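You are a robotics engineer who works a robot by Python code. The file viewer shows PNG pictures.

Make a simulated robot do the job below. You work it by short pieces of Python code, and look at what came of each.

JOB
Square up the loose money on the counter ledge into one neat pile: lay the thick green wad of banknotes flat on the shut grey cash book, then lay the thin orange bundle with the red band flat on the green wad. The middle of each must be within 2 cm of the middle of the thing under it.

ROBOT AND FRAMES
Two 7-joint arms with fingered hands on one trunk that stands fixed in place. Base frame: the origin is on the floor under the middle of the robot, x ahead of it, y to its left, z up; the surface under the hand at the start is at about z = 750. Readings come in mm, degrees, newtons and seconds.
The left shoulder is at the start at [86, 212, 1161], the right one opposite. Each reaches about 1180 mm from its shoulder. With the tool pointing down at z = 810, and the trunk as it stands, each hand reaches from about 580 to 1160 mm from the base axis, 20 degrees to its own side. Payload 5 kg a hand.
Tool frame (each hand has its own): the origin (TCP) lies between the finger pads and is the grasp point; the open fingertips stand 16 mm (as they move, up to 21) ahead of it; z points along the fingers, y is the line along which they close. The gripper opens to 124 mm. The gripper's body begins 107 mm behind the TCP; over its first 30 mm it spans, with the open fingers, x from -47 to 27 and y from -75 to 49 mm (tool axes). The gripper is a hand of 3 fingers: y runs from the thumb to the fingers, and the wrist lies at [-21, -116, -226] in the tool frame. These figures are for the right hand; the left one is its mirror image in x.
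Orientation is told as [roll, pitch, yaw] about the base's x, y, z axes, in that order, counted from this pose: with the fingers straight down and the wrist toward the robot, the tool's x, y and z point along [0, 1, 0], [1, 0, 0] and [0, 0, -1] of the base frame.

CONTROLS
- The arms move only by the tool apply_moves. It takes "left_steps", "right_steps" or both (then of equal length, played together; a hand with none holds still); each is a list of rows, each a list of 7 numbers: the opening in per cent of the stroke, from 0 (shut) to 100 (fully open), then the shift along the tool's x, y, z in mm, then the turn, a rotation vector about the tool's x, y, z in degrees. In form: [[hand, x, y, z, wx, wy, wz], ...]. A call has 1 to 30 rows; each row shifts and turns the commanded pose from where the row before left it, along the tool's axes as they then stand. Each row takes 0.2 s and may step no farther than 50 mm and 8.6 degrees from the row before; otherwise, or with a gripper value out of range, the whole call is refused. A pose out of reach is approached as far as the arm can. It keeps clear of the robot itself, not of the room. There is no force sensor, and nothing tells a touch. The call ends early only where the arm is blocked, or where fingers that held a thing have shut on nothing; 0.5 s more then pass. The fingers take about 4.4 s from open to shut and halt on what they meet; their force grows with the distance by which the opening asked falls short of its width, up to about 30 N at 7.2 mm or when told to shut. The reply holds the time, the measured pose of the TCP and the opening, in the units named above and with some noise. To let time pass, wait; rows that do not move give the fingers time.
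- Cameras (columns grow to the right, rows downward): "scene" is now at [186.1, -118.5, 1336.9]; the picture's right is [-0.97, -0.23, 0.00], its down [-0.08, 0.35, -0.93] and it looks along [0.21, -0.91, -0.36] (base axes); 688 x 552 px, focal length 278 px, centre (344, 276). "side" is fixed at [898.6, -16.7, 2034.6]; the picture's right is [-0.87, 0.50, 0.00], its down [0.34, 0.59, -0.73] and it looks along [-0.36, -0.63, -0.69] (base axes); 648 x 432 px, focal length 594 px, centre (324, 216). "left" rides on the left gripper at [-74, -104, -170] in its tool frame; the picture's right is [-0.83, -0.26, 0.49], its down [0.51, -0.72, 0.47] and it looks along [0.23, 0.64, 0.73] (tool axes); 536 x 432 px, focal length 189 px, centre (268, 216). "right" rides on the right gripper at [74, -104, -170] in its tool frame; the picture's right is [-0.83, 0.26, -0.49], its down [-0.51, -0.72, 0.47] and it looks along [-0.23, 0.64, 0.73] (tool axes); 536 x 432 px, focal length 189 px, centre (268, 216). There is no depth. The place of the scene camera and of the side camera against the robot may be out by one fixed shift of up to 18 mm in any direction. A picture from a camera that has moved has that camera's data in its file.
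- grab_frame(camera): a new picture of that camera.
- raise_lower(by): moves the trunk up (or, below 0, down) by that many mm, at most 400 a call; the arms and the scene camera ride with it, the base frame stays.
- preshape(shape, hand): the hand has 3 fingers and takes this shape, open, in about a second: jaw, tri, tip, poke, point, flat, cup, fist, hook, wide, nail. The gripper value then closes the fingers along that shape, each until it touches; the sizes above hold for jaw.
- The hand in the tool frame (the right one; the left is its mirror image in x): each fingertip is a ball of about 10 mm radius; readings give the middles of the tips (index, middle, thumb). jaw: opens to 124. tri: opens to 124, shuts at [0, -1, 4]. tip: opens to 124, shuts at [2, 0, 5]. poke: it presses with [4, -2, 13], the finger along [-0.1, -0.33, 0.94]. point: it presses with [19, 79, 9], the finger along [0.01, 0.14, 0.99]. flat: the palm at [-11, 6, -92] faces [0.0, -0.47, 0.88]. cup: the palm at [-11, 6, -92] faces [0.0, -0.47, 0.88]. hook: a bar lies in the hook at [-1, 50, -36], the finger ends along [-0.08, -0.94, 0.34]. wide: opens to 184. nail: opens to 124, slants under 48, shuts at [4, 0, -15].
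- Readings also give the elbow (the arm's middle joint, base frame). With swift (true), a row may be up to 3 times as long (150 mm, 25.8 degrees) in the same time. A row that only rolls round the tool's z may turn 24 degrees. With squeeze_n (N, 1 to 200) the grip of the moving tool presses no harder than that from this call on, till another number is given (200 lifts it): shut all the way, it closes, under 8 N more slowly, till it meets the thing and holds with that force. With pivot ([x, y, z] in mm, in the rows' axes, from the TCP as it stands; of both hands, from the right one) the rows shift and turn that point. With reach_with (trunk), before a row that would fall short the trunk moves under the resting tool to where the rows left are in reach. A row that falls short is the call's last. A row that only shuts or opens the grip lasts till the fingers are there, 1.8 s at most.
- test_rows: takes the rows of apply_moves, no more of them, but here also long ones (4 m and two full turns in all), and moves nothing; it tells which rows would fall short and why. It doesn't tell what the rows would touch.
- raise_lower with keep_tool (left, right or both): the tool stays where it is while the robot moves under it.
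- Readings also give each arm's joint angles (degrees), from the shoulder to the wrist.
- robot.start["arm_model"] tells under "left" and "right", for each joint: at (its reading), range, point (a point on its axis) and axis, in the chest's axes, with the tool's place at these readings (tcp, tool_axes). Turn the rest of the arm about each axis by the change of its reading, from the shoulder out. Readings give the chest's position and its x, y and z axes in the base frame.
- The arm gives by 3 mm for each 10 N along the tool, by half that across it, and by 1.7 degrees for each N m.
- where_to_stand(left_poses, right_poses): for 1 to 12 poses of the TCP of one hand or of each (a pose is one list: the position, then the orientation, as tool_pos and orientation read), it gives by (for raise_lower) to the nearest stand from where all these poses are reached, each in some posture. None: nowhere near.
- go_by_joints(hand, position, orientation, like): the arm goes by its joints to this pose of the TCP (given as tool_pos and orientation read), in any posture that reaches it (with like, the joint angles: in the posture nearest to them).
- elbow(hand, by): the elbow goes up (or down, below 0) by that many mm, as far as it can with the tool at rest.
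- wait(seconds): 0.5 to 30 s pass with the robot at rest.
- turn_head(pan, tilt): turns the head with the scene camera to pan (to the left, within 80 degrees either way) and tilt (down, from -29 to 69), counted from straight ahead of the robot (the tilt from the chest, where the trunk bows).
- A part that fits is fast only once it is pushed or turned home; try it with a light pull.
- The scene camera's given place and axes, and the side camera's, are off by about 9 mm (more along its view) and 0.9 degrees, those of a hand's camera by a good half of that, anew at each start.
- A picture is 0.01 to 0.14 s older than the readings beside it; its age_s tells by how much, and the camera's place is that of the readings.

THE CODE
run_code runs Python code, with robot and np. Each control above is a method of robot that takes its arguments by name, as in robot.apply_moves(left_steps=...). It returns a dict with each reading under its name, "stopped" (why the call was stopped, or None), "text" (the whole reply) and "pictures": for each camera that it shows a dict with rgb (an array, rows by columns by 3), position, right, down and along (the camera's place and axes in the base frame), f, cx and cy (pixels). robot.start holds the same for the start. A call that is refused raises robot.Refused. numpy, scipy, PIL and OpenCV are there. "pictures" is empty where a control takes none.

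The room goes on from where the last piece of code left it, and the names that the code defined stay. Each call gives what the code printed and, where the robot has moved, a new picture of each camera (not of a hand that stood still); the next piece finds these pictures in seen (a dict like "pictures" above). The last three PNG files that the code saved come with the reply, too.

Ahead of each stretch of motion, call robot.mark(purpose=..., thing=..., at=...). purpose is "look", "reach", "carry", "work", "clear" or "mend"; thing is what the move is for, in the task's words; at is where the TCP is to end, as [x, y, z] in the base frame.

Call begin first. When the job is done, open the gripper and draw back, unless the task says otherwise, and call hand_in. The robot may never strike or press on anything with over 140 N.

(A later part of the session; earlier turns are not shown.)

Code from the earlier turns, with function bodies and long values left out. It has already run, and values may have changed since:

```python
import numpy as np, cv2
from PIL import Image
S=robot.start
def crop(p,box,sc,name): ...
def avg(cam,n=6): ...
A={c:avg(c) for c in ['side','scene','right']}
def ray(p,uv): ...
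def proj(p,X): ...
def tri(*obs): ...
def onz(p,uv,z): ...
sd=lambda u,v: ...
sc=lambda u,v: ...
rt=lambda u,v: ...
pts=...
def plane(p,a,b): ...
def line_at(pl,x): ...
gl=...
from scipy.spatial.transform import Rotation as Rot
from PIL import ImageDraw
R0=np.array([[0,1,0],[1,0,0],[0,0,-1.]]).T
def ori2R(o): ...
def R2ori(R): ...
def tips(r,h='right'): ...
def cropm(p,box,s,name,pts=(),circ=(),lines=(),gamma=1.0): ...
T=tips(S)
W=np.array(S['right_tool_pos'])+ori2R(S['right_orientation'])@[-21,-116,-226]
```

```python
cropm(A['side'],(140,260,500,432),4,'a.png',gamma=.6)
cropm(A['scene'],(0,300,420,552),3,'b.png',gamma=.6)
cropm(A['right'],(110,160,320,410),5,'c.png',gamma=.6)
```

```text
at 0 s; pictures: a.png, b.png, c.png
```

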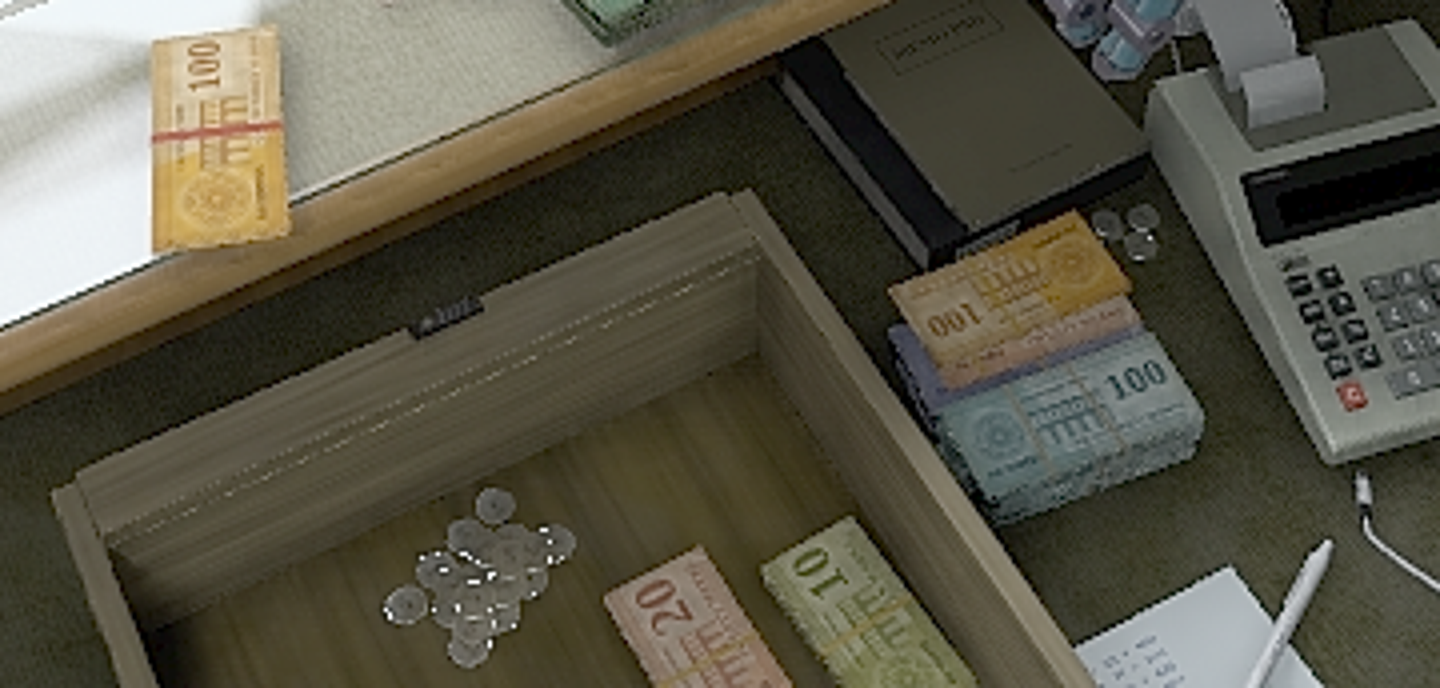

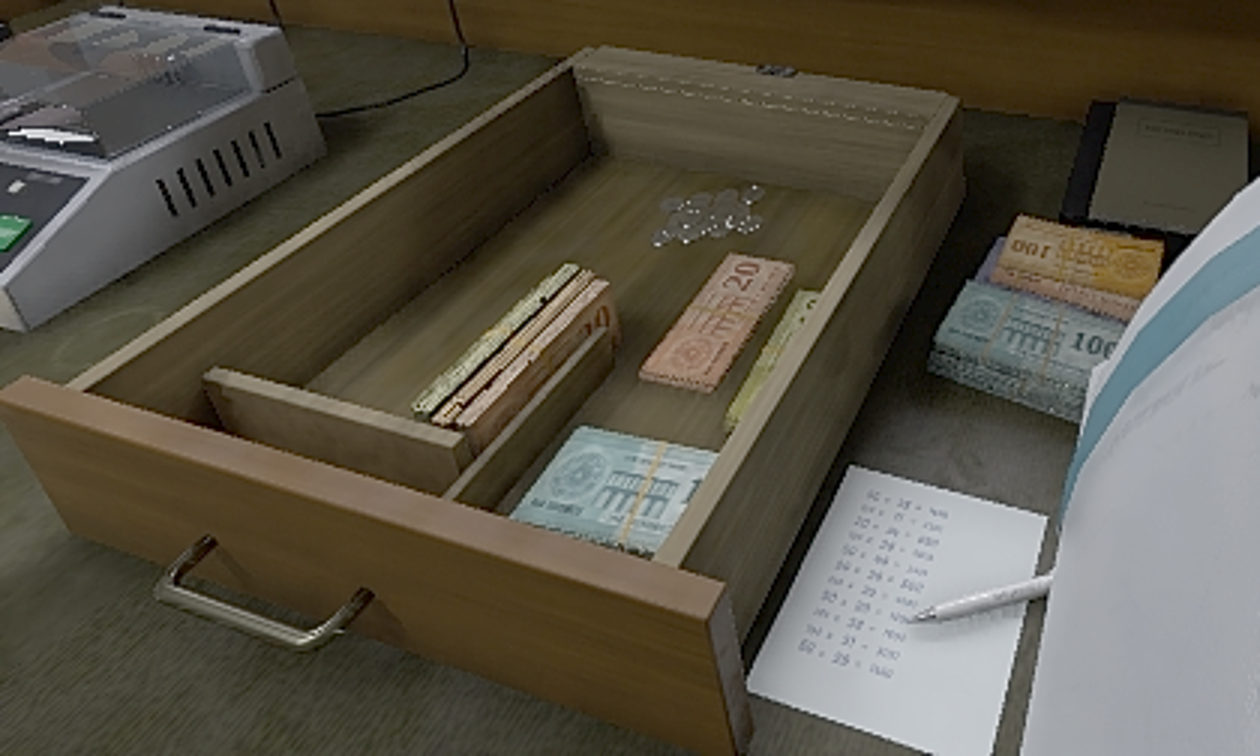

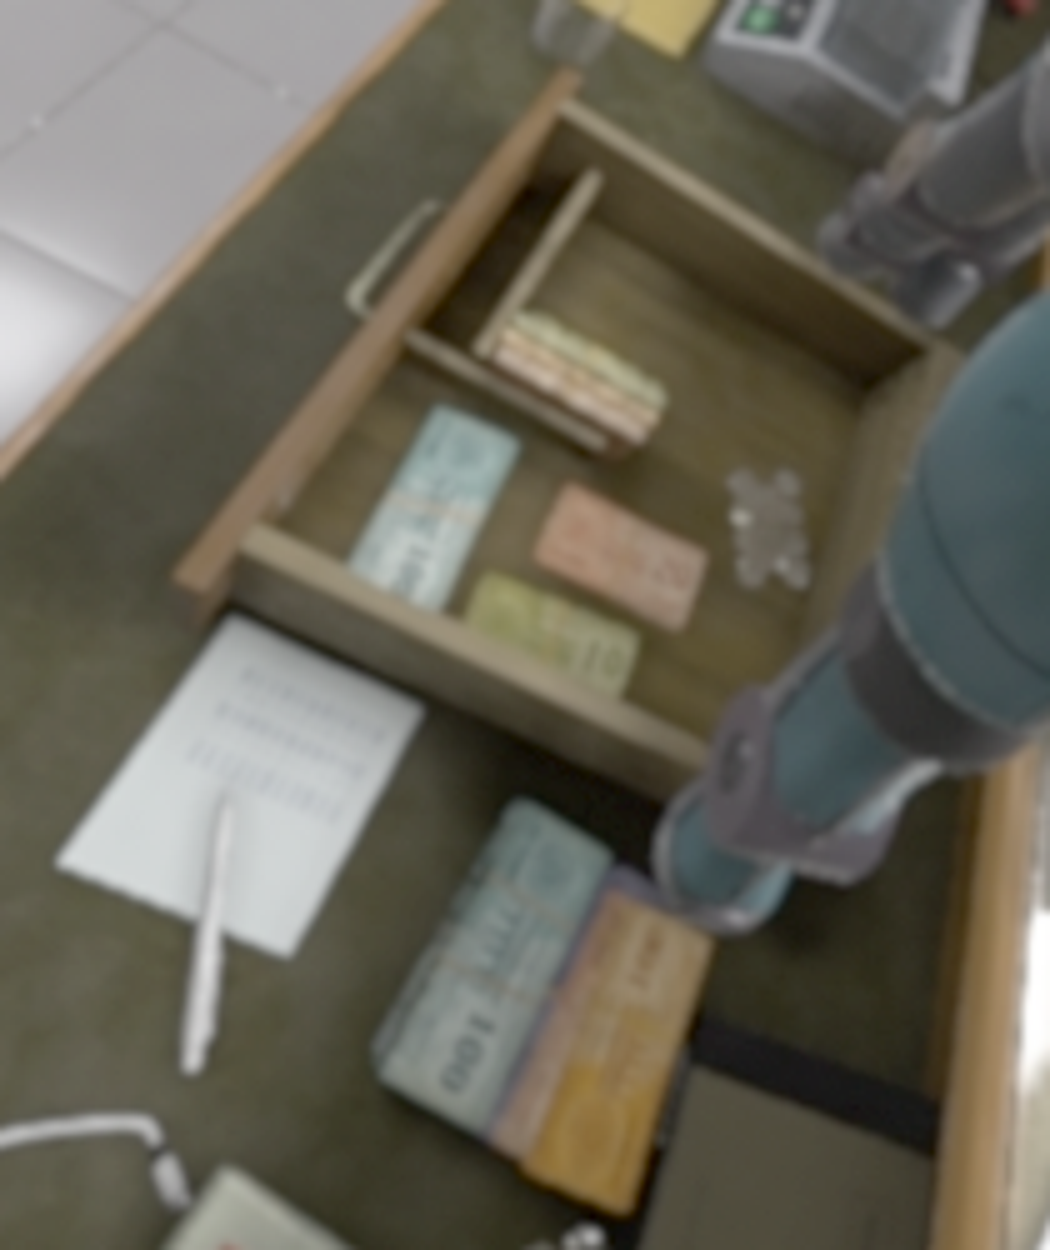

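```python
from scipy.optimize import least_squares
V={'side':('side',A['side']),'scene':('scene',A['scene']),'r0':('right',A['right'])}
def mk(v,x0,y0,s): return lambda u,w,sg=0.6:(v,(x0+u/s,y0+w/s),sg)
sd=mk('side',160,160,5);sc=mk('scene',180,210,6);rt=mk('r0',290,250,6)
sd2=mk('side',140,260,4);sc2=mk('scene',0,300,3);rt2=mk('r0',110,160,5)
sd3=mk('side',390,60,5);sc3=mk('scene',190,0,6);rt3=mk('r0',220,160,5)
sd4=mk('side',360,70,8);sc4=mk('scene',400,160,8);rt4=mk('r0',320,80,6);scf=mk('scene',0,0,2)
PT={'book FL':[sd(452,418),sc(592,234),rt(384,208)],
'book FR':[sd(814,260),sc(953,256),rt(412,640)],
'book BR':[sd(692,132),sc(992,197),rt(590,702)],
'book BL':[sd(340,274),sc(665,182),rt(530,282)],
'wad FL':[sd(660,532,1.5),sc(597,285,1.5)],
'wad FR':[sd(910,385,1.5),sc(908,295,1.5),rt(250,555,1.5)],
'wad BR':[sd(812,294,1),sc(920,253,1),rt(392,592,1)],
'wad BL':[sd(560,424,1),sc(645,241,1),rt(358,243,1)],
'or FL':[sd(92,815),sc(105,310,1)],
'or FR':[sd(263,792),sc(190,328,1)],
'or BR':[sd(246,533),sc(418,258,1)],
'or BL':[sd(90,551),sc(343,241,1)],
'paper1':[sd2(1229,566),sc2(1048,517),rt2(288,958)],
'paper2':[sc2(850,465),rt2(426,709)],
'paper3':[sc2(746,688),rt2(233,614)],
'pentip':[sc2(908,621),rt2(229,790,1.2)],
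'penend':[sd2(1328,541),rt2(192,1073)],
'p20a':[sd2(605,594),sc2(729,253),rt2(708,553)],
'p20b':[sd2(699,546),sc2(795,264),rt2(680,630)],
'p20c':[sc2(640,374),rt2(570,483)],
'p20d':[sc2(713,385),rt2(534,553)],
'p10a':[sd2(762,566),sc2(798,291),rt2(640,635)],
'o1':[sd2(889,289),sc2(1018,215),rt2(714,940)],
'o2':[sd2(1075,210),sc2(1165,241),rt2(630,1215)],
'b1':[sc2(579,426),rt2(521,442)],
'dr1':[sc2(709,620),rt2(174,578)],
'dr2':[sc2(25,376),rt2(580,76,1)],
'dr3':[sd2(748,189),sc2(960,98)],
'dr4':[sd2(447,318),sc2(776,71)],
'dr5':[sd2(76,474),sc2(597,47)],
'coin1':[sd2(406,605),sc2(662,238),rt2(742,480)],
'coin2':[sd2(495,505),sc2(752,193),rt2(795,577,1)],
'cap':[sd4(397,208),sc4(329,186)],
'grille':[scf(217,234,1),rt4(815,235,1.5)],
'calc':[sd2(1332,462,1.5),rt2(226,1168,1.5)],
}
KN=[(T[0],[sd3(150,1068,1.2),sc3(178,1012,1.5),rt3(303,243,1.5)]),(T[1],[sd3(100,1028,1.2),sc3(238,1018,1.5),rt3(378,288,1.5)]),(T[2],[sd3(477,890,1.2),sc3(792,1008,1.5),rt3(168,855,3)])]
# lines with known direction: (view,a,b,dir)
LN=[('side',(360+513/8,70),(360+488/8,70+200/8),'z')]
LN=[]
def corr(p,c):
    Rm=np.array([p['right'],p['down'],p['along']]).T
    u,_,vt=np.linalg.svd(Rm);Rm=u@vt
    q=dict(p);q['position']=np.array(p['position'])+Rm@c[:3]
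    R2=Rm@Rot.from_rotvec(np.radians(c[3:6])).as_matrix()
    q['right'],q['down'],q['along']=R2.T;return q
SG={'side':[9,9,12,.6,.6,.6],'scene':[8,8,11,.6,.6,.6],'right':[3,3,4,.35,.35,.35]}
SAMEZ=[(['book FL','book FR','book BR','book BL'],.5),(['paper1','paper2','paper3'],.5),(['dr1','dr2'],.5),(['or FL','or FR','or BR','or BL'],1),(['wad FL','wad FR','wad BR','wad BL'],1.5),(['dr3','dr5'],2)]
def BA(verbose=True):
    names=list(PT);cams=list(SG)
    X0=np.array([tri(*[(V[v][1],uv) for v,uv,s in PT[n]])[0] for n in names])
    def unpack(x):
        C={c:x[6*i:6*i+6] for i,c in enumerate(cams)}
        return C,dict(zip(names,x[6*len(cams):].reshape(-1,3)))
    def res(x):
        C,X=unpack(x);Q={v:corr(p,C[c]) for v,(c,p) in V.items()};r=[]
        for c in cams:r+=list(C[c]/SG[c])
        for n in names:
            for v,uv,s in PT[n]: r+=list((proj(Q[v],X[n])-uv)/s)
        for Xk,ob in KN:
            for v,uv,s in ob: r+=list((proj(Q[v],Xk)-uv)/s)
        for ns,s in SAMEZ:
            z=np.array([X[n][2] for n in ns]);r+=list((z-z.mean())/s)
        return np.array(r)
    s=least_squares(res,np.r_[np.zeros(6*len(cams)),X0.ravel()],loss='soft_l1')
    C,X=unpack(s.x);cov=np.linalg.inv(s.jac.T@s.jac);sd_=np.sqrt(np.diag(cov))[6*len(cams):].reshape(-1,3)
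    Q={v:corr(p,C[c]) for v,(c,p) in V.items()}
    if verbose:
        print('rms',np.sqrt(np.mean(s.fun**2)))
        for c in cams:print(c,C[c].round(2))
        for i,n in enumerate(names):print(n,X[n].round(1),sd_[i].round(1),[round(float(np.linalg.norm(proj(Q[v],X[n])-uv)),1) for v,uv,_ in PT[n]])
        for Xk,ob in KN:print([(proj(Q[v],Xk)-uv).round(1) for v,uv,_ in ob])
    return C,X,Q
C,X,Q=BA()
gl=[plane(Q['side'],(0,289),(391,147)),plane(Q['scene'],(180,210+122/6),(400,210+184/6)),plane(Q['r0'],(290+570/6,250+280/6),(290+660/6,400))]
for x in (200,400,600,800): print('glass',line_at(gl,x),line_at(gl[:2],x))
```

```text
rms 1.5186057167502243
side [16.49 -0.8  -5.63  0.04  0.12 -0.56]
scene [-2.43  7.78 -5.12 -0.2   0.33  0.12]
right [-0.62 -0.01  3.5  -0.07 -0.    0.15]
book FL [ 567.5 -875.7 1094. ] [3.3 5.4 4.1] [0.1, 0.3, 0.5]
book FR [ 378.3 -884.5 1094. ] [2.6 5.4 4.1] [0.9, 0.4, 0.4]
book BR [ 384.7 -995.3 1094.1] [3.1 6.8 4.1] [0.4, 0.3, 0.5]
book BL [ 573.9 -986.6 1094. ] [3.7 6.7 4.1] [0.1, 0.4, 0.5]
wad FL [ 518.6 -769.3 1099.9] [3.9 6.3 4.2] [1.3, 1.7]
wad FR [ 380.7 -789.7 1099.7] [3.2 5.8 4.2] [1.1, 1.9, 1.2]
wad BR [ 390.6 -864.4 1099.6] [2.8 5.6 4.1] [0.8, 0.1, 0.4]
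wad BL [ 529.6 -845.4 1100.2] [3.5 5.7 4.2] [0.6, 1.4, 1.4]
or FL [ 776.5 -764.8 1073.5] [4.6 4.9 4.6] [0.2, 1.0]
or FR [ 713.  -742.3 1073.6] [4.  4.6 4.6] [0.3, 1.7]
or BR [ 667.9 -874.5 1073.9] [4.1 5.9 4.6] [0.1, 0.7]
or BL [ 730.  -898.1 1073.6] [4.6 6.2 4.6] [0.1, 0.2]
paper1 [ 260.3 -486.6  748.4] [2.8 3.6 7.5] [0.1, 0.4, 0.4]
paper2 [ 408.8 -491.5  748.3] [3.  3.8 7.5] [0.4, 0.7]
paper3 [ 411.4 -353.4  748.4] [3.2 3.1 7.5] [0.3, 1.5]
pentip [ 330.3 -403.2  754.6] [3.1 4.5 9.9] [0.2, 2.4]
penend [ 201.  -468.   754.8] [3.3 3.6 8.4] [0.1, 0.1]
p20a [ 597.1 -644.3  766.8] [3.7 4.3 7.2] [0.1, 0.3, 0.5]
p20b [ 532.5 -647.3  762.4] [3.3 4.3 7.4] [0.3, 0.4, 0.4]
p20c [ 598.9 -515.9  759.5] [5.1 4.6 8.8] [0.2, 0.4]
p20d [ 530.5 -512.5  769.8] [4.2 4.3 8.4] [0.2, 0.5]
p10a [ 510.  -612.6  771.2] [3.1 4.  7.1] [0.2, 0.3, 0.4]
o1 [ 343.6 -737.5  780.4] [2.8 5.4 7.6] [0.3, 0.1, 0.4]
o2 [ 202.6 -730.4  782.7] [3.2 5.6 7.9] [0.8, 0.2, 0.3]
b1 [ 610.3 -463.7  763.9] [5.2 4.1 8.7] [0.0, 0.1]
dr1 [ 394.8 -321.8  873.6] [2.6 2.8 6.2] [0.1, 0.1]
dr2 [ 895.3 -347.1  873.6] [8.7 3.8 6.2] [0.0, 0.2]
dr3 [ 416.6 -792.9  866.5] [3.  5.5 6.5] [0.1, 0.1]
dr4 [ 619.8 -795.1  869.1] [3.9 5.5 6.5] [0.0, 0.0]
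dr5 [ 842.7 -802.5  866.8] [5.9 5.9 6.7] [0.3, 0.4]
coin1 [ 706.4 -688.3  725.3] [4.8 5.1 8.5] [12.3, 0.5, 3.9]
coin2 [ 625.8 -732.7  759. ] [4.1 5.3 7.7] [0.1, 0.2, 1.5]
cap [ 105.2 -954.3 1289.1] [3.9 6.4 3.2] [0.0, 0.0]
grille [ 1259.2 -1027.3  1497.3] [31.  25.   5.6] [0.3, 1.3]
calc [ 171.8 -504.4  768.1] [ 4.8  5.3 13.3] [0.4, 0.4]
[array([-0.1,  0.8]), array([0. , 0.4]), array([0.1, 0.3])]
[array([-0.2, -0.9]), array([ 0. , -0.4]), array([0. , 0.1])]
[array([0.4, 1. ]), array([ 0.4, -0.1]), array([-0.2, -1.4])]
glass (array([  200. , -1000.8,  1110.7]), array([-0.3, -0.2,  0.5])) (array([  200. , -1000.4,  1110.6]), array([0., 0.]))
glass (array([ 400. , -999.8, 1109.5]), array([-0.4, -0.2,  0.6])) (array([ 400. , -999.4, 1109.4]), array([ 0., -0.]))
glass (array([ 600. , -998.8, 1108.2]), array([-0.4, -0.2,  0.7])) (array([ 600. , -998.3, 1108.1]), array([-0., -0.]))
glass (array([ 800. , -997.8, 1107. ]), array([-0.5, -0.3,  0.7])) (array([ 800. , -997.2, 1106.9]), array([-0., -0.]))
at 0 s; pictures: none, as the robot has not moved
```

```python
del PT['coin1'];del PT['pentip']
C,X,Q=BA(False)
for n in list(X)[:13]:print(n,X[n].round(1))
from scipy.ndimage import map_coordinates
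def ortho(p,z,xr,yr,s=3,gamma=.8):
    xs=np.arange(xr[1],xr[0],-1/s);ys=np.arange(yr[0],yr[1],1/s)
    G=np.stack(np.broadcast_arrays(xs[None,:],ys[:,None],z),-1).astype(float)
    uv=proj(p,G)-.5
    im=cv2.remap(p['rgb'],uv[...,0].astype(np.float32),uv[...,1].astype(np.float32),cv2.INTER_CUBIC)
    im=Image.fromarray((255*(im/255.)**gamma).astype(np.uint8));d=ImageDraw.Draw(im)
    for x in range(int(np.ceil(xr[0]/50))*50,xr[1],50):
        d.text(((xr[1]-x)*s,0),str(x),fill='red')
        for y in range(int(np.ceil(yr[0]/50))*50,yr[1],50):
            u,v=(xr[1]-x)*s,(y-yr[0])*s;d.line([u-3,v,u+3,v],fill='red');d.line([u,v-3,u,v+3],fill='red');d.text((0,v),str(y),fill='red')
    return im
ortho(Q['side'],1068,(300,850),(-1080,-690),2).save('a.png')
cropm(Q['scene'],(270,232,352,280),14,'b.png',gamma=.7)
cropm(Q['scene'],(190,240,260,280),16,'c.png',gamma=.7)
```

```text
book FL [ 566.8 -874.8 1094.8]
book FR [ 377.9 -883.5 1094.8]
book BR [ 384.2 -994.  1094.9]
book BL [ 573.  -985.6 1094.8]
wad FL [ 518.1 -768.8 1100.5]
wad FR [ 380.3 -789.  1100.3]
wad BR [ 390.2 -863.6 1100.2]
wad BL [ 529.  -844.8 1100.8]
or FL [ 775.6 -764.7 1074.2]
or FR [ 712.3 -742.1 1074.4]
or BR [ 667.  -874.1 1074.6]
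or BL [ 729.  -897.7 1074.4]
paper1 [ 260.1 -486.4  748.9]
at 0 s; pictures: a.png, b.png, c.png
```

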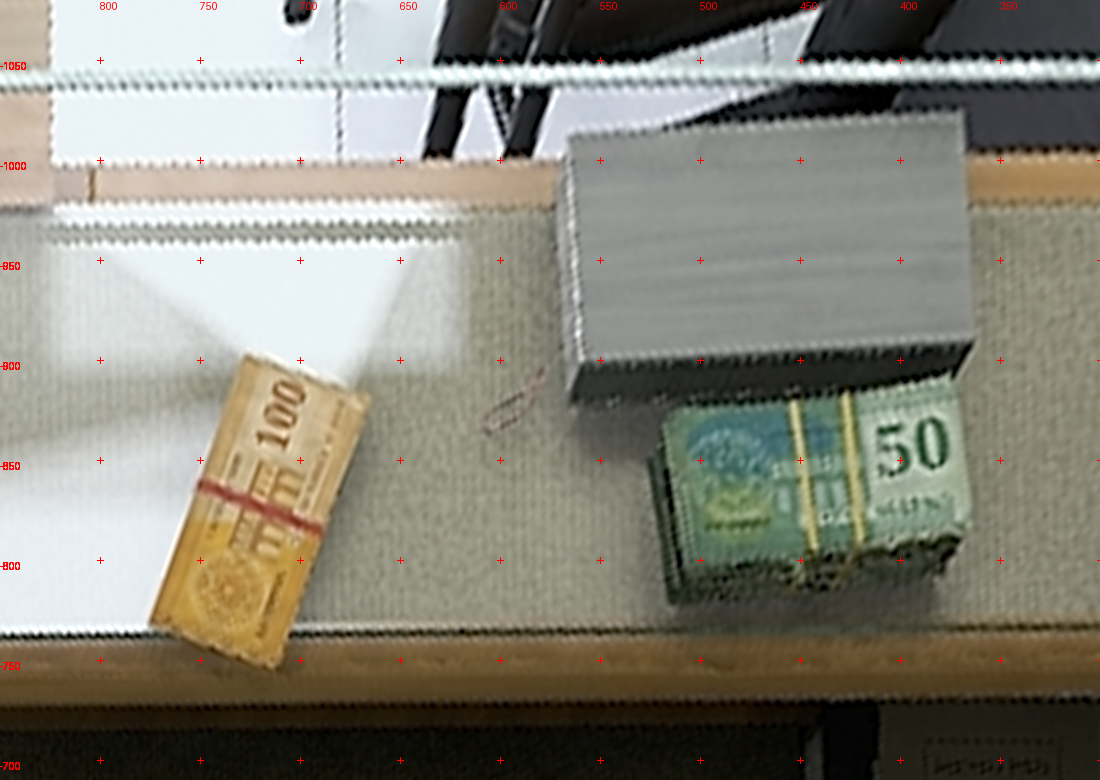

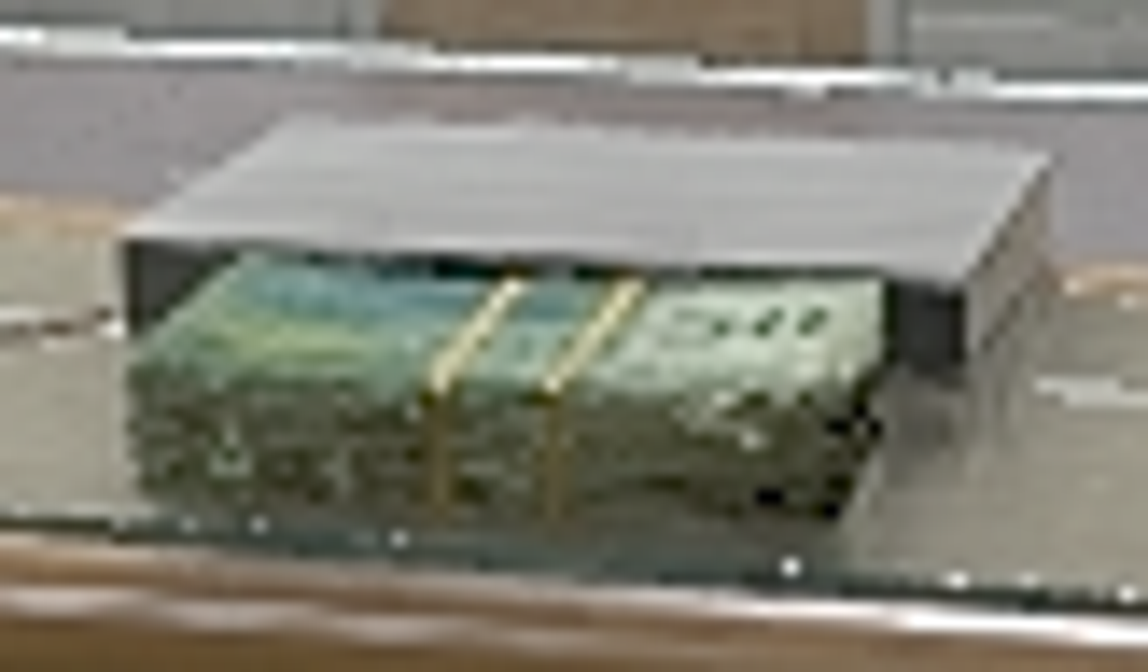

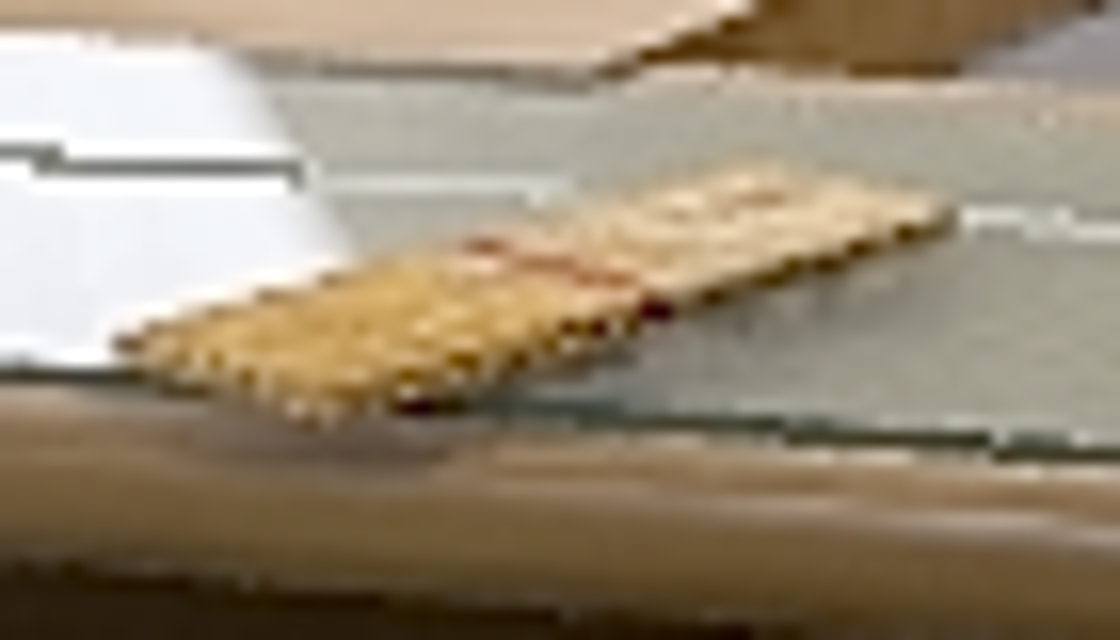

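```python
from scipy.spatial.transform import Slerp
from scipy.interpolate import CubicSpline
def Rg(yaw,tilt,pitch=0): return ori2R([-tilt,pitch,yaw])
print(Rg(8,15).round(3))
cmd=[np.array(S['right_tool_pos'],float),ori2R([0,0,0])]
def bez(P,t):
    P=[np.array(p,float) for p in P]
    while len(P)>1:P=[(1-t)*a+t*b for a,b in zip(P,P[1:])]
    return P[0]
def path(ctrl,R1,n,g0,g1,rt=(0,1),start=None):
    p0,Rs=start or cmd
    ts=np.linspace(0,1,400);B=np.array([bez([p0]+list(ctrl),t) for t in ts])
    L=np.r_[0,np.cumsum(np.linalg.norm(np.diff(B,axis=0),axis=1))]
    sl=Slerp([0,1],Rot.from_matrix([Rs,R1]));out=[]
    for i in range(1,n+1):
        u=i/n;s=.5-.5*np.cos(np.pi*u)
        p=np.array([np.interp(s*L[-1],L,B[:,k]) for k in range(3)])
        w=np.clip((u-rt[0])/(rt[1]-rt[0]),0,1);w=.5-.5*np.cos(np.pi*w)
        out.append((p,sl(w).as_matrix(),g0+(g1-g0)*s))
    return out
def rows_of(ps,start=None):
    p,R=start or cmd;rows=[]
    for q,R2,g in ps:
        rows.append([float(g),*map(float,R.T@(q-p)),*map(float,Rot.from_matrix(R.T@R2).as_rotvec(degrees=True))]);p,R=q,R2
    return rows
def show(r):
    for k in ['stopped','t','right_tool_pos','right_orientation','right_opening','right_fingertips','right_joint angles','right_elbow','chest position']:print(k,r.get(k))
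def go(ps,**kw):
    global last
    last=robot.apply_moves(right_steps=rows_of(ps),**kw)
    if last['stopped'] is None: cmd[:]=[ps[-1][0],ps[-1][1]]
    else: print(last['text'])
    show(last);print('cmd',cmd[0].round(1),R2ori(cmd[1]).round(1));return last
test=[(np.array([452,-800,1160.]),Rg(8,15),92),(np.array([454,-818,1086.]),Rg(8,15),92),(np.array([475,-930,1115.]),Rg(3,15),92),(np.array([475,-900,1190.]),Rg(3,15),92),(np.array([720,-820,1130.]),Rg(-109,2),92),(np.array([720,-820,1080.]),Rg(-109,2),92),(np.array([700,-820,1180.]),Rg(-100,2),92),(np.array([475,-920,1140.]),Rg(2,6),92)]
r=robot.test_rows(right_steps=rows_of(test));print({k:v for k,v in r.items() if k!='pictures'})
```

```text
[[-0.134  0.99   0.036]
 [ 0.957  0.139 -0.256]
 [-0.259  0.    -0.966]]
{'stopped': None, 'text': 'every row is in reach\nright fingertips at the last pose, as now bent (base frame): [[545.0, -908.0, 1134.0], [547.0, -933.0, 1136.0], [402.0, -921.0, 1137.0]]', 'every row is in reach': '', 'right fingertips at the last pose, as now bent (base frame)': [[545.0, -908.0, 1134.0], [547.0, -933.0, 1136.0], [402.0, -921.0, 1137.0]]}
at 0 s; pictures: scene, side
```

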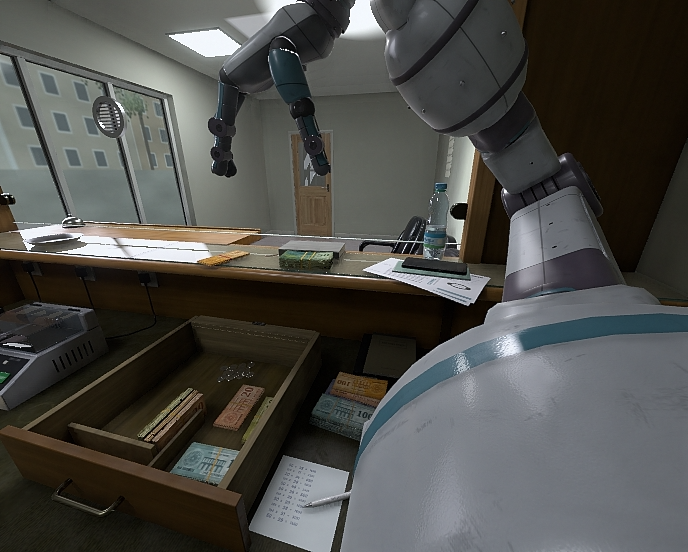

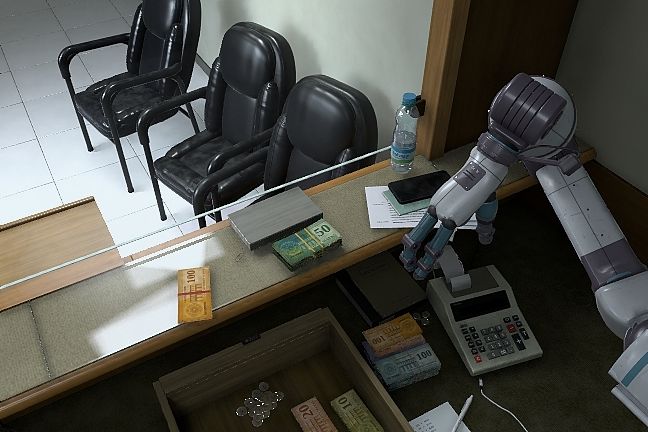

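```python
AM=S['arm_model']['right']
def fk(q,r=S):
    Cp=np.array(r['chest position']);Ca=np.array(r['chest axes']).T
    R=np.eye(3);t=np.zeros(3);P=[];Ax=[]
    for i in range(7):
        p=np.array(AM['point'][i]);a=np.array(AM['axis'][i]);a=a/np.linalg.norm(a)
        P.append(Cp+Ca@(R@p+t));Ax.append(Ca@R@a)
        Ri=Rot.from_rotvec(a*np.radians(q[i]-AM['at'][i])).as_matrix()
        t=t+R@(p-Ri@p);R=R@Ri
    return Cp+Ca@(R@np.array(AM['tcp'])+t),Ca@R@np.array(AM['tool_axes']).T,np.array(P),np.array(Ax)
q=np.array(S['right_joint angles']);print(fk(q)[0],fk(q)[2].round())
def ik(q,p,R):
    q=q.copy()
    for _ in range(8):
        t,Rt,P,Ax=fk(q);J=np.r_[np.cross(Ax,t-P).T,Ax.T*300]
        e=np.r_[p-t,Rot.from_matrix(R@Rt.T).as_rotvec()*300]
        q+=np.degrees(np.linalg.pinv(J)@e)
    return q
st=list(cmd)
for p,R,g in test:
    for a,b,_ in path([p],R,20,0,0,start=st): q=ik(q,a,b)
    st=[p,R];t,Rt,P,Ax=fk(q);print(p,q.round(),'elbow',P[3].round(),'wrist',P[5].round(),Ax[5].round(2))
print('papers',[onz(Q['scene'],uv,1069).round() for uv in [(362,269),(468,306),(491,278)]])
```

```text
[ 368.39557255 -474.14595169 1331.8763094 ] [[  85. -128. 1161.]
 [  85. -211. 1161.]
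 [  38. -344. 1187.]
 [ -50. -657. 1277.]
 [  47. -625. 1381.]
 [ 252. -495. 1557.]
 [ 286. -495. 1513.]]
[ 452. -800. 1160.] [107. 113. -54.  98. 100. -71. -24.] elbow [ -64. -663. 1222.] wrist [ 332. -779. 1383.] [-0.19 -0.98 -0.  ]
[ 454. -818. 1086.] [108. 115. -65.  99. 100. -62. -27.] elbow [ -77. -659. 1218.] wrist [ 334. -797. 1309.] [-0.23 -0.97 -0.03]
[ 475. -930. 1115.] [107. 106. -58.  78.  98. -68. -34.] elbow [  -5. -680. 1206.] wrist [ 357. -898. 1338.] [-0.4  -0.91 -0.12]
[ 475. -900. 1190.] [107. 103. -47.  79.  93. -79. -30.] elbow [  12. -683. 1207.] wrist [ 357. -868. 1413.] [-0.35 -0.93 -0.07]
[ 720. -820. 1130.] [ 115.   57.  -44.   56.   18. -119.   75.] elbow [ 366. -600. 1153.] wrist [ 745. -706. 1356.] [-0.47 -0.66  0.59]
[ 720. -820. 1080.] [ 109.   59.  -42.   59.   21. -118.   79.] elbow [ 352. -608. 1126.] wrist [ 745. -706. 1306.] [-0.41 -0.69  0.6 ]
[ 700. -820. 1180.] [ 118.   60.  -44.   61.   20. -119.   67.] elbow [ 344. -615. 1167.] wrist [ 707. -704. 1406.] [-0.5  -0.66  0.57]
[ 475. -920. 1140.] [101. 103. -49.  72. 103. -76. -33.] elbow [  18. -684. 1213.] wrist [ 359. -922. 1367.] [-0.41 -0.88 -0.24]
papers [array([ 298., -825., 1069.]), array([  53., -656., 1069.]), array([ -32., -831., 1069.])]
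at 0 s; pictures: none, as the robot has not moved
```

```python
robot.mark(purpose="reach",thing="thick green wad of banknotes",at=[454,-818,1086])
r=robot.preshape(shape='wide',hand='right');show(r)
ps=path([[440,-770,1290],[453,-808,1150]],Rg(8,15),15,100,92)
r=go(ps)
```

```text
stopped None
t 0.9
right_tool_pos [370.0, -475.6, 1332.6]
right_orientation [0.1, 0.0, 0.0]
right_opening 182.5
right_fingertips [[8.9, 99.6, -18.3], [-16.3, 99.9, -17.2], [0.4, -102.9, -19.1]]
right_joint angles [93.2, 112.0, -8.4, 121.2, 115.8, -93.4, 25.7]
right_elbow [-48.9, -657.9, 1277.0]
chest position [68.0, 0.3, 1171.9]
stopped None
t 4.4
right_tool_pos [451.8, -807.0, 1151.5]
right_orientation [-15.0, 0.0, 8.1]
right_opening 169.1
right_fingertips [[7.6, 94.3, -11.5], [-15.8, 94.9, -11.1], [-0.5, -93.5, -11.8]]
right_joint angles [105.5, 113.8, -54.9, 97.6, 100.9, -68.9, -25.7]
right_elbow [-66.6, -660.4, 1229.6]
chest position [68.1, 0.3, 1171.7]
cmd [ 453. -808. 1150.] [-15.   0.   8.]
at 4 s; pictures: scene, right, side
```

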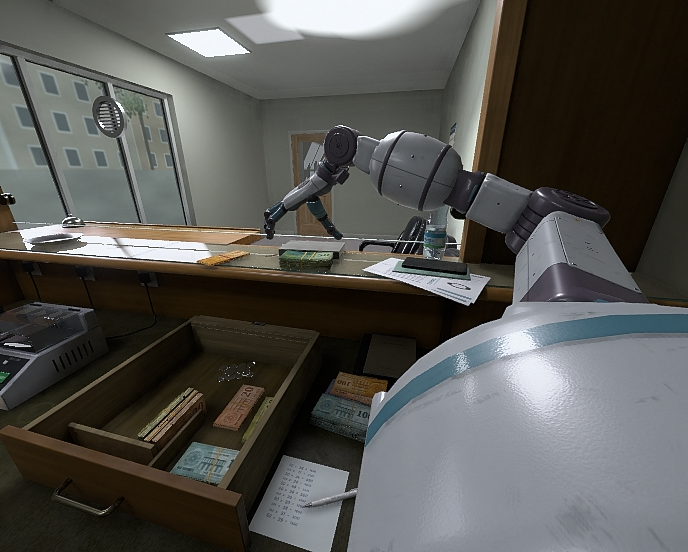

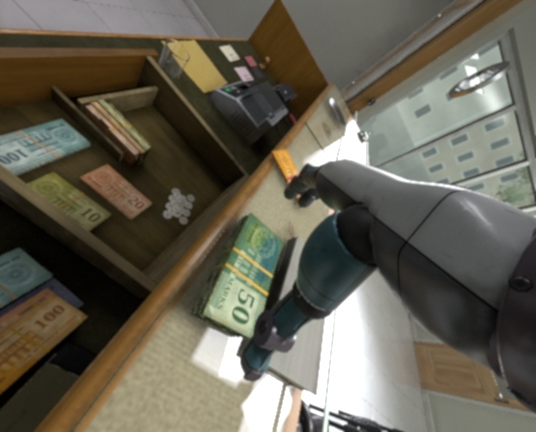

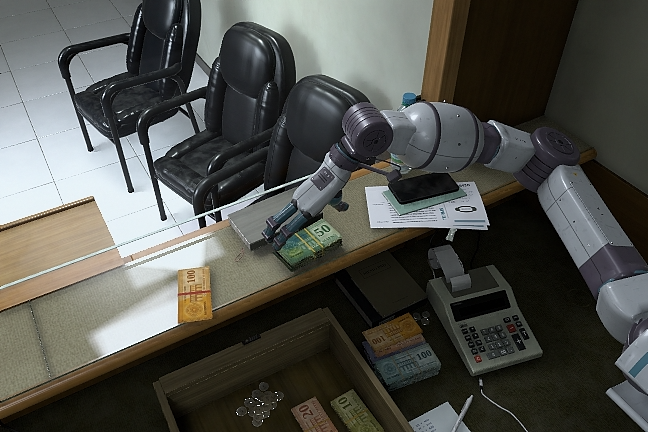

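```python
def snap(n=5):
    B={c:avg(c,n) for c in ['side','scene','right']}
    r=robot.grab_frame(camera='right')
    return B,r
B1,r1=snap();show(r1)
cq=lambda B:{c:corr(B[c],C[c]) for c in B}
Q1=cq(B1);T1=tips(r1 if 'right_tool_pos' in r1 else last)
allp=list(X.values())
cropm(Q1['right'],(150,130,370,432),4,'a.png',pts=allp,circ=[(t,10) for t in T1],lines=[([300,-999,1109],[1500,-999,1109])],gamma=.8)
cropm(Q1['side'],(220,160,380,290),7,'b.png',pts=allp,circ=[(t,10) for t in T1],gamma=.7)
cropm(Q1['scene'],(245,180,365,280),9,'c.png',pts=allp,circ=[(t,10) for t in T1],gamma=.7)
print(B1['scene']['position'],B1['scene']['along'])
```

```text
stopped None
t None
right_tool_pos None
right_orientation None
right_opening None
right_fingertips None
right_joint angles None
right_elbow None
chest position None
[ 186.1 -118.5 1336.6] [ 0.2127 -0.9073 -0.3627]
at 4 s; pictures: a.png, b.png, c.png
```

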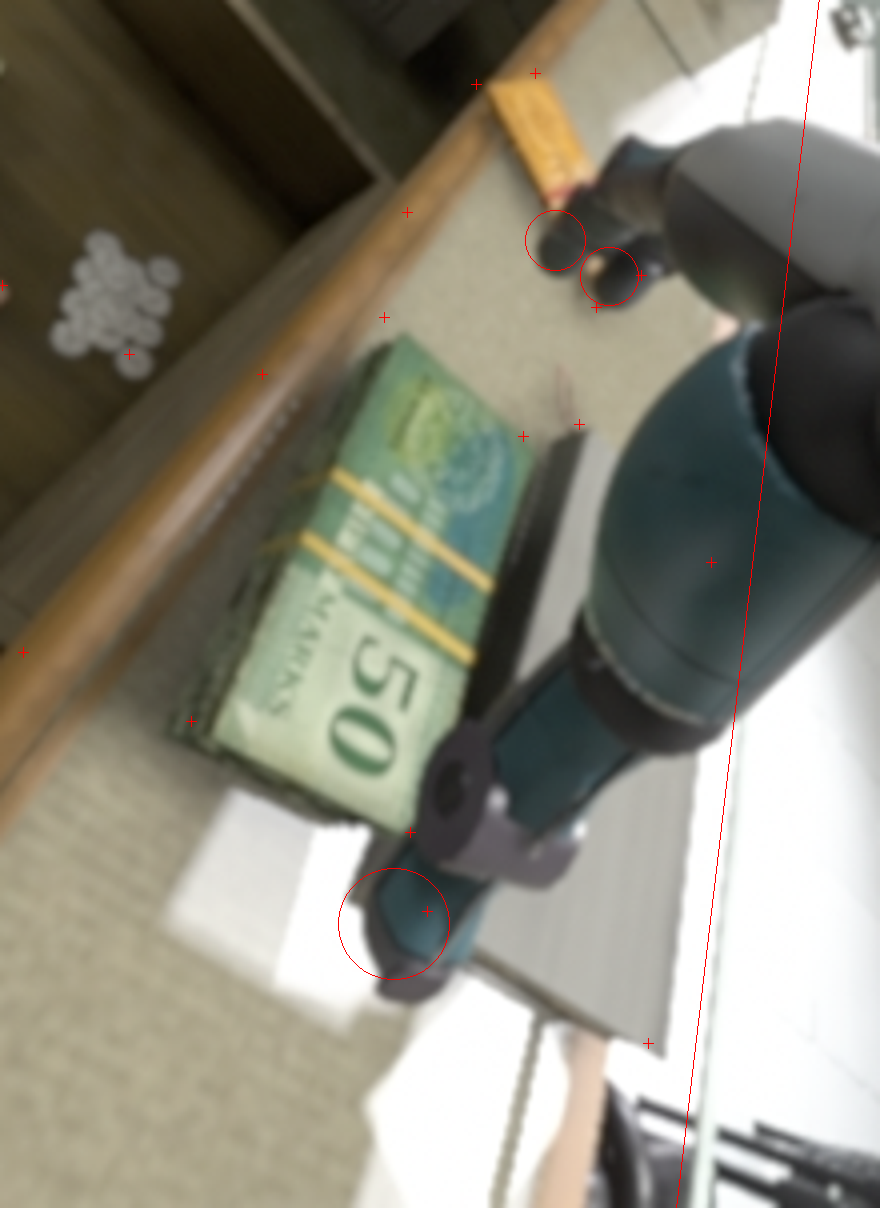

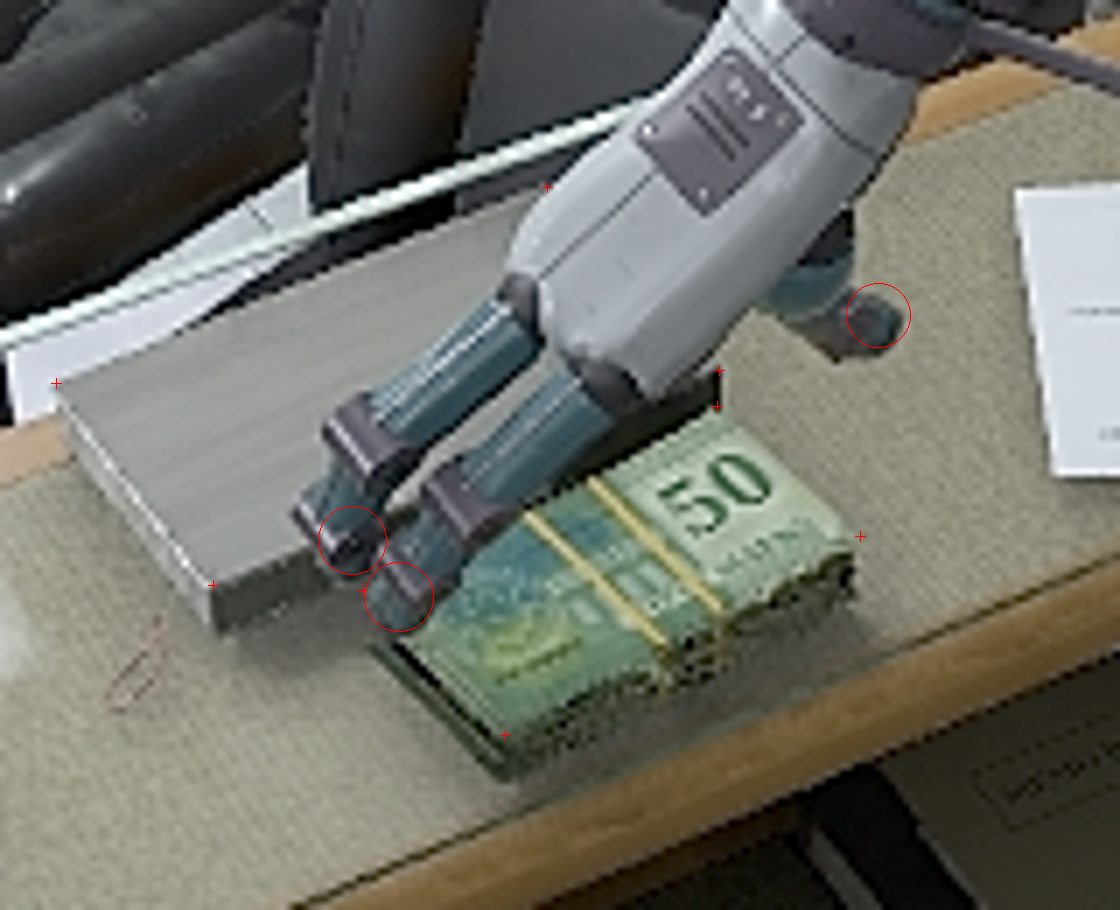

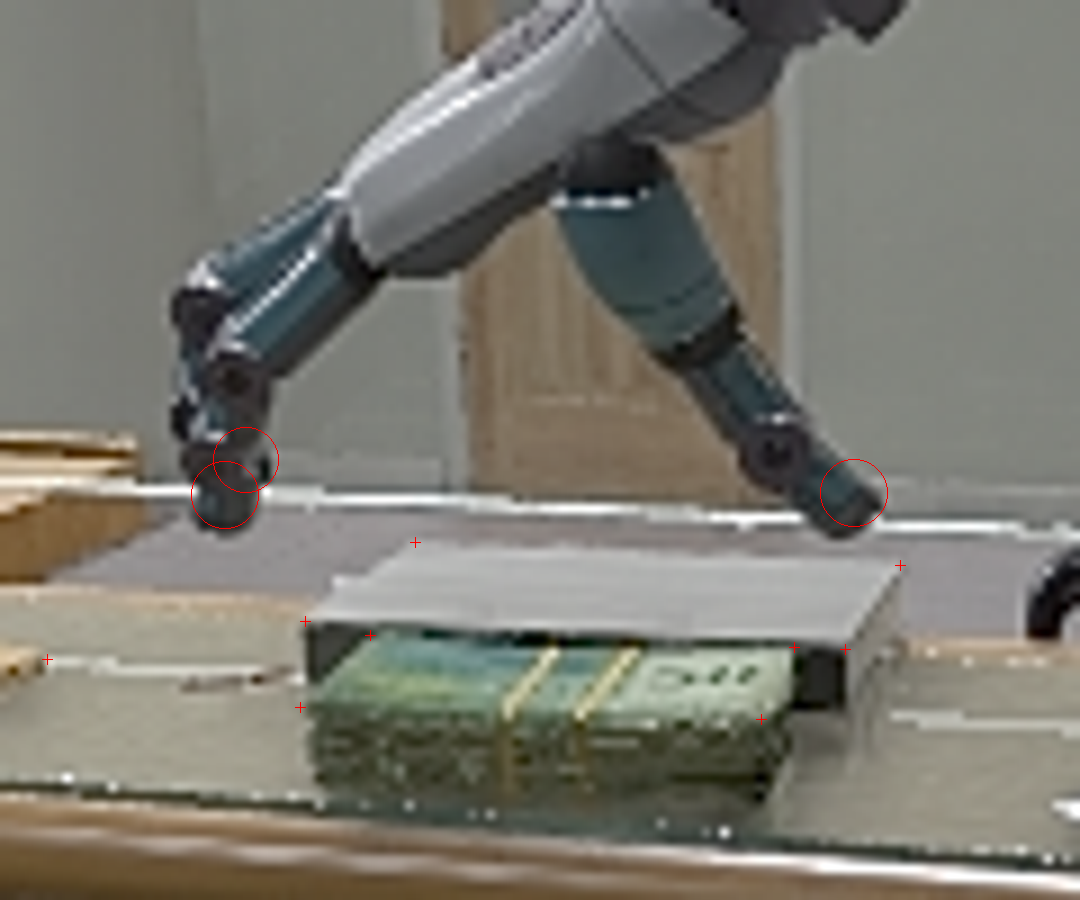

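```python
V['r1']=('right',B1['right']);r1_=mk('r1',150,130,4)
s5=mk('side',220,160,7);c5=mk('scene',245,180,9)
PT['book FL'].append(r1_(587,429));PT['book BR'].append(r1_(665,1057))
PT['wad FL']=[sd(660,532,1.5),c5(312,700,1.5),r1_(406,333)]
PT['wad FR']=[s5(845,540,1.5),r1_(213,737,1)]
PT['wad BL'].append(r1_(538,450));PT['wad BR'].append(r1_(412,838,1.5))
PT['or FR'].append(r1_(486,83));PT['or FL'].append(r1_(546,78,1))
PT['coin2'].append(r1_(134,362))
PT['band1f']=[s5(665,648),c5(507,716),r1_(335,472)]
PT['band2f']=[s5(724,614),c5(580,717),r1_(303,538)]
PT['band1b']=[sd(677,367),c5(555,648),r1_(493,587)]
PT['band2b']=[s5(590,478),c5(634,650),r1_(474,660)]
KN+=[(T1[0],[s5(398,600,1),c5(225,497,1),r1_(565,248,1.5)]),(T1[1],[s5(347,548,1.5),r1_(615,280,1.5)]),(T1[2],[s5(872,323,1.2),c5(845,500,1.2)])]
C,X,Q=BA()
gl=[plane(Q['side'],(0,289),(391,147)),plane(Q['scene'],(180,210+122/6),(400,210+184/6)),plane(Q['r1'],(150+738/4,130+740/4),(150+700/4,130+1200/4))]
for x in (200,400,600,800): print('glass',line_at(gl,x))
print(B1['right']['position'],last['pictures']['right']['position'])
```

```text
rms 0.5456775329881424
side [14.15  2.13 -9.42  0.31  0.24 -0.17]
scene [-3.57 11.24 -7.17  0.2   0.58  0.19]
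right [-5.2  -1.73  2.2  -0.29  0.5  -0.02]
book FL [ 566.  -877.4 1096.8] [1.8 2.  1.9] [0.5, 0.2, 0.4, 0.4]
book FR [ 376.4 -885.9 1096.8] [1.6 2.8 1.9] [1.0, 0.5, 0.6]
book BR [ 381.9 -998.9 1096.9] [1.6 3.1 1.9] [0.4, 0.2, 1.0, 0.3]
book BL [ 572.  -990.1 1096.9] [2.  2.8 2. ] [0.1, 0.4, 0.2]
wad FL [ 518.  -776.2 1101.5] [2.3 1.7 2.3] [2.6, 0.8, 0.2]
wad FR [ 379.3 -792.6 1101. ] [1.6 2.  2.6] [2.1, 0.2]
wad BR [ 388.5 -864.  1101.3] [1.9 3.4 2.4] [0.7, 0.4, 0.9, 2.3]
wad BL [ 527.8 -850.9 1101.7] [2.2 2.1 2.1] [1.2, 0.9, 2.0, 0.2]
or FL [ 776.5 -768.6 1076.7] [2.2 2.1 2.1] [0.4, 1.1, 0.6]
or FR [ 713.5 -744.1 1077.4] [2.  1.7 2. ] [0.1, 1.9, 0.3]
or BR [ 666.9 -877.7 1077.2] [2.1 2.7 2.2] [0.1, 0.4]
or BL [ 729.  -901.9 1077. ] [2.3 2.8 2.2] [0.1, 0.2]
paper1 [ 259.8 -489.1  746.4] [2.6 2.7 4.3] [0.1, 0.4, 0.5]
paper2 [ 408.9 -494.6  746.4] [2.7 2.9 4.4] [0.3, 0.6]
paper3 [ 411.8 -355.7  746.5] [2.9 2.3 4.4] [0.3, 1.4]
penend [ 200.3 -470.1  752.2] [3.  2.9 6. ] [0.2, 0.2]
p20a [ 597.2 -649.   766.4] [2.4 2.6 4. ] [0.2, 0.3, 0.3]
p20b [ 532.4 -651.7  761.9] [2.3 2.7 4.1] [0.2, 0.3, 0.4]
p20c [ 598.7 -519.1  759.3] [4.3 3.8 6.4] [0.2, 0.4]
p20d [ 530.2 -515.3  769.5] [3.6 3.6 6. ] [0.2, 0.5]
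p10a [ 510.  -616.8  770.4] [2.3 2.6 3.9] [0.2, 0.3, 0.3]
o1 [ 342.3 -741.   780.4] [2.2 3.4 4.1] [0.3, 0.1, 0.3]
o2 [ 200.8 -733.   782.6] [2.4 3.7 4.5] [0.7, 0.3, 0.3]
b1 [ 610.3 -466.9  763.4] [4.4 3.4 6.3] [0.0, 0.0]
dr1 [ 394.9 -322.9  872.3] [2.4 2.2 4.4] [0.1, 0.1]
dr2 [ 896.8 -350.7  872.3] [7.1 2.8 4.4] [0.1, 0.3]
dr3 [ 415.2 -796.4  867.4] [2.1 3.2 3.4] [0.1, 0.1]
dr4 [ 619.1 -799.9  870.1] [2.2 3.1 3.6] [0.1, 0.1]
dr5 [ 842.8 -808.5  868. ] [2.9 3.3 3.7] [0.5, 0.6]
coin2 [ 625.3 -739.4  757.3] [2.4 2.4 3.6] [0.1, 0.6, 1.2, 0.3]
cap [ 101.5 -954.  1292.3] [2.5 3.8 2.4] [0.0, 0.0]
grille [ 1255.3 -1027.6  1502.4] [28.6 23.3  4.7] [0.4, 1.8]
calc [ 170.8 -506.4  765.9] [ 4.5  4.8 11.9] [0.3, 0.3]
band1f [ 456.6 -782.5 1100. ] [1.4 1.5 1.8] [0.4, 0.2, 0.2]
band2f [ 433.5 -785.2 1100.2] [1.3 1.6 1.9] [0.2, 0.2, 0.1]
band1b [ 466.3 -855.5 1100.6] [1.6 2.  2. ] [0.4, 0.2, 0.3]
band2b [ 441.  -859.5 1100.4] [1.5 2.1 2.1] [0.2, 0.2, 0.2]
[array([0.1, 1. ]), array([0.2, 0.6]), array([1.8, 1. ])]
[array([-0. , -0.6]), array([ 0.1, -0.1]), array([1.5, 0.7])]
[array([-0. ,  0.9]), array([0.1, 0. ]), array([ 3.3, -1.2])]
[array([0.6, 1.1]), array([-0.5,  0.6]), array([-0.7, -1.1])]
[array([1.3, 0.5]), array([ 0.2, -0.1])]
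[array([0.9, 0.3]), array([0.2, 0. ])]
glass (array([  200. , -1003.1,  1114.2]), array([-1.3, -0.9,  2.2]))
glass (array([  400. , -1001.9,  1112.4]), array([ 0.1,  0.1, -0.2]))
glass (array([  600. , -1000.7,  1110.6]), array([ 1.5,  1. , -2.5]))
glass (array([ 800. , -999.5, 1108.8]), array([ 3. ,  2. , -4.8]))
Traceback (most recent call last):
  File "code12", line 18, in <module>
    print(B1['right']['position'],last['pictures']['right']['position'])
                                  ~~~~~~~~~~~~~~~~^^^^^^^^^
KeyError: 'right'
at 4 s; pictures: none, as the robot has not moved
```

```python
robot.mark(purpose="reach",thing="thick green wad of banknotes",at=[453,-818,1087])
ps=path([[453,-816,1125],[453,-818,1087]],Rg(8,15),7,92,90)
ps.append((ps[-1][0],ps[-1][1],0))
r=go(ps,squeeze_n=16);print(tips(r).round(1))
B2,_=snap(3);Q2=cq(B2)
cropm(Q2['right'],(100,130,400,432),3,'a.png',gamma=.8)
cropm(Q2['side'],(220,160,380,290),7,'b.png',gamma=.7)
cropm(Q2['scene'],(245,200,365,290),9,'c.png',circ=[(t,10) for t in tips(r)],gamma=.7)
```

```text
stopped None
t 8.2
right_tool_pos [451.7, -816.6, 1088.2]
right_orientation [-14.9, 0.3, 8.1]
right_opening 135.9
right_fingertips [[7.6, 78.3, 0.2], [-16.0, 74.4, 3.7], [-0.8, -78.6, -0.5]]
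right_joint angles [106.5, 115.3, -63.6, 99.2, 100.8, -61.5, -27.2]
right_elbow [-81.6, -657.6, 1224.8]
chest position [67.8, 0.6, 1171.7]
cmd [ 453. -818. 1087.] [-15.   0.   8.]
[[ 528.2 -798.3 1085.6]
 [ 527.7 -822.4 1088.3]
 [ 374.  -828.3 1089.3]]
at 8 s; pictures: scene, right, side, a.png, b.png, c.png
```

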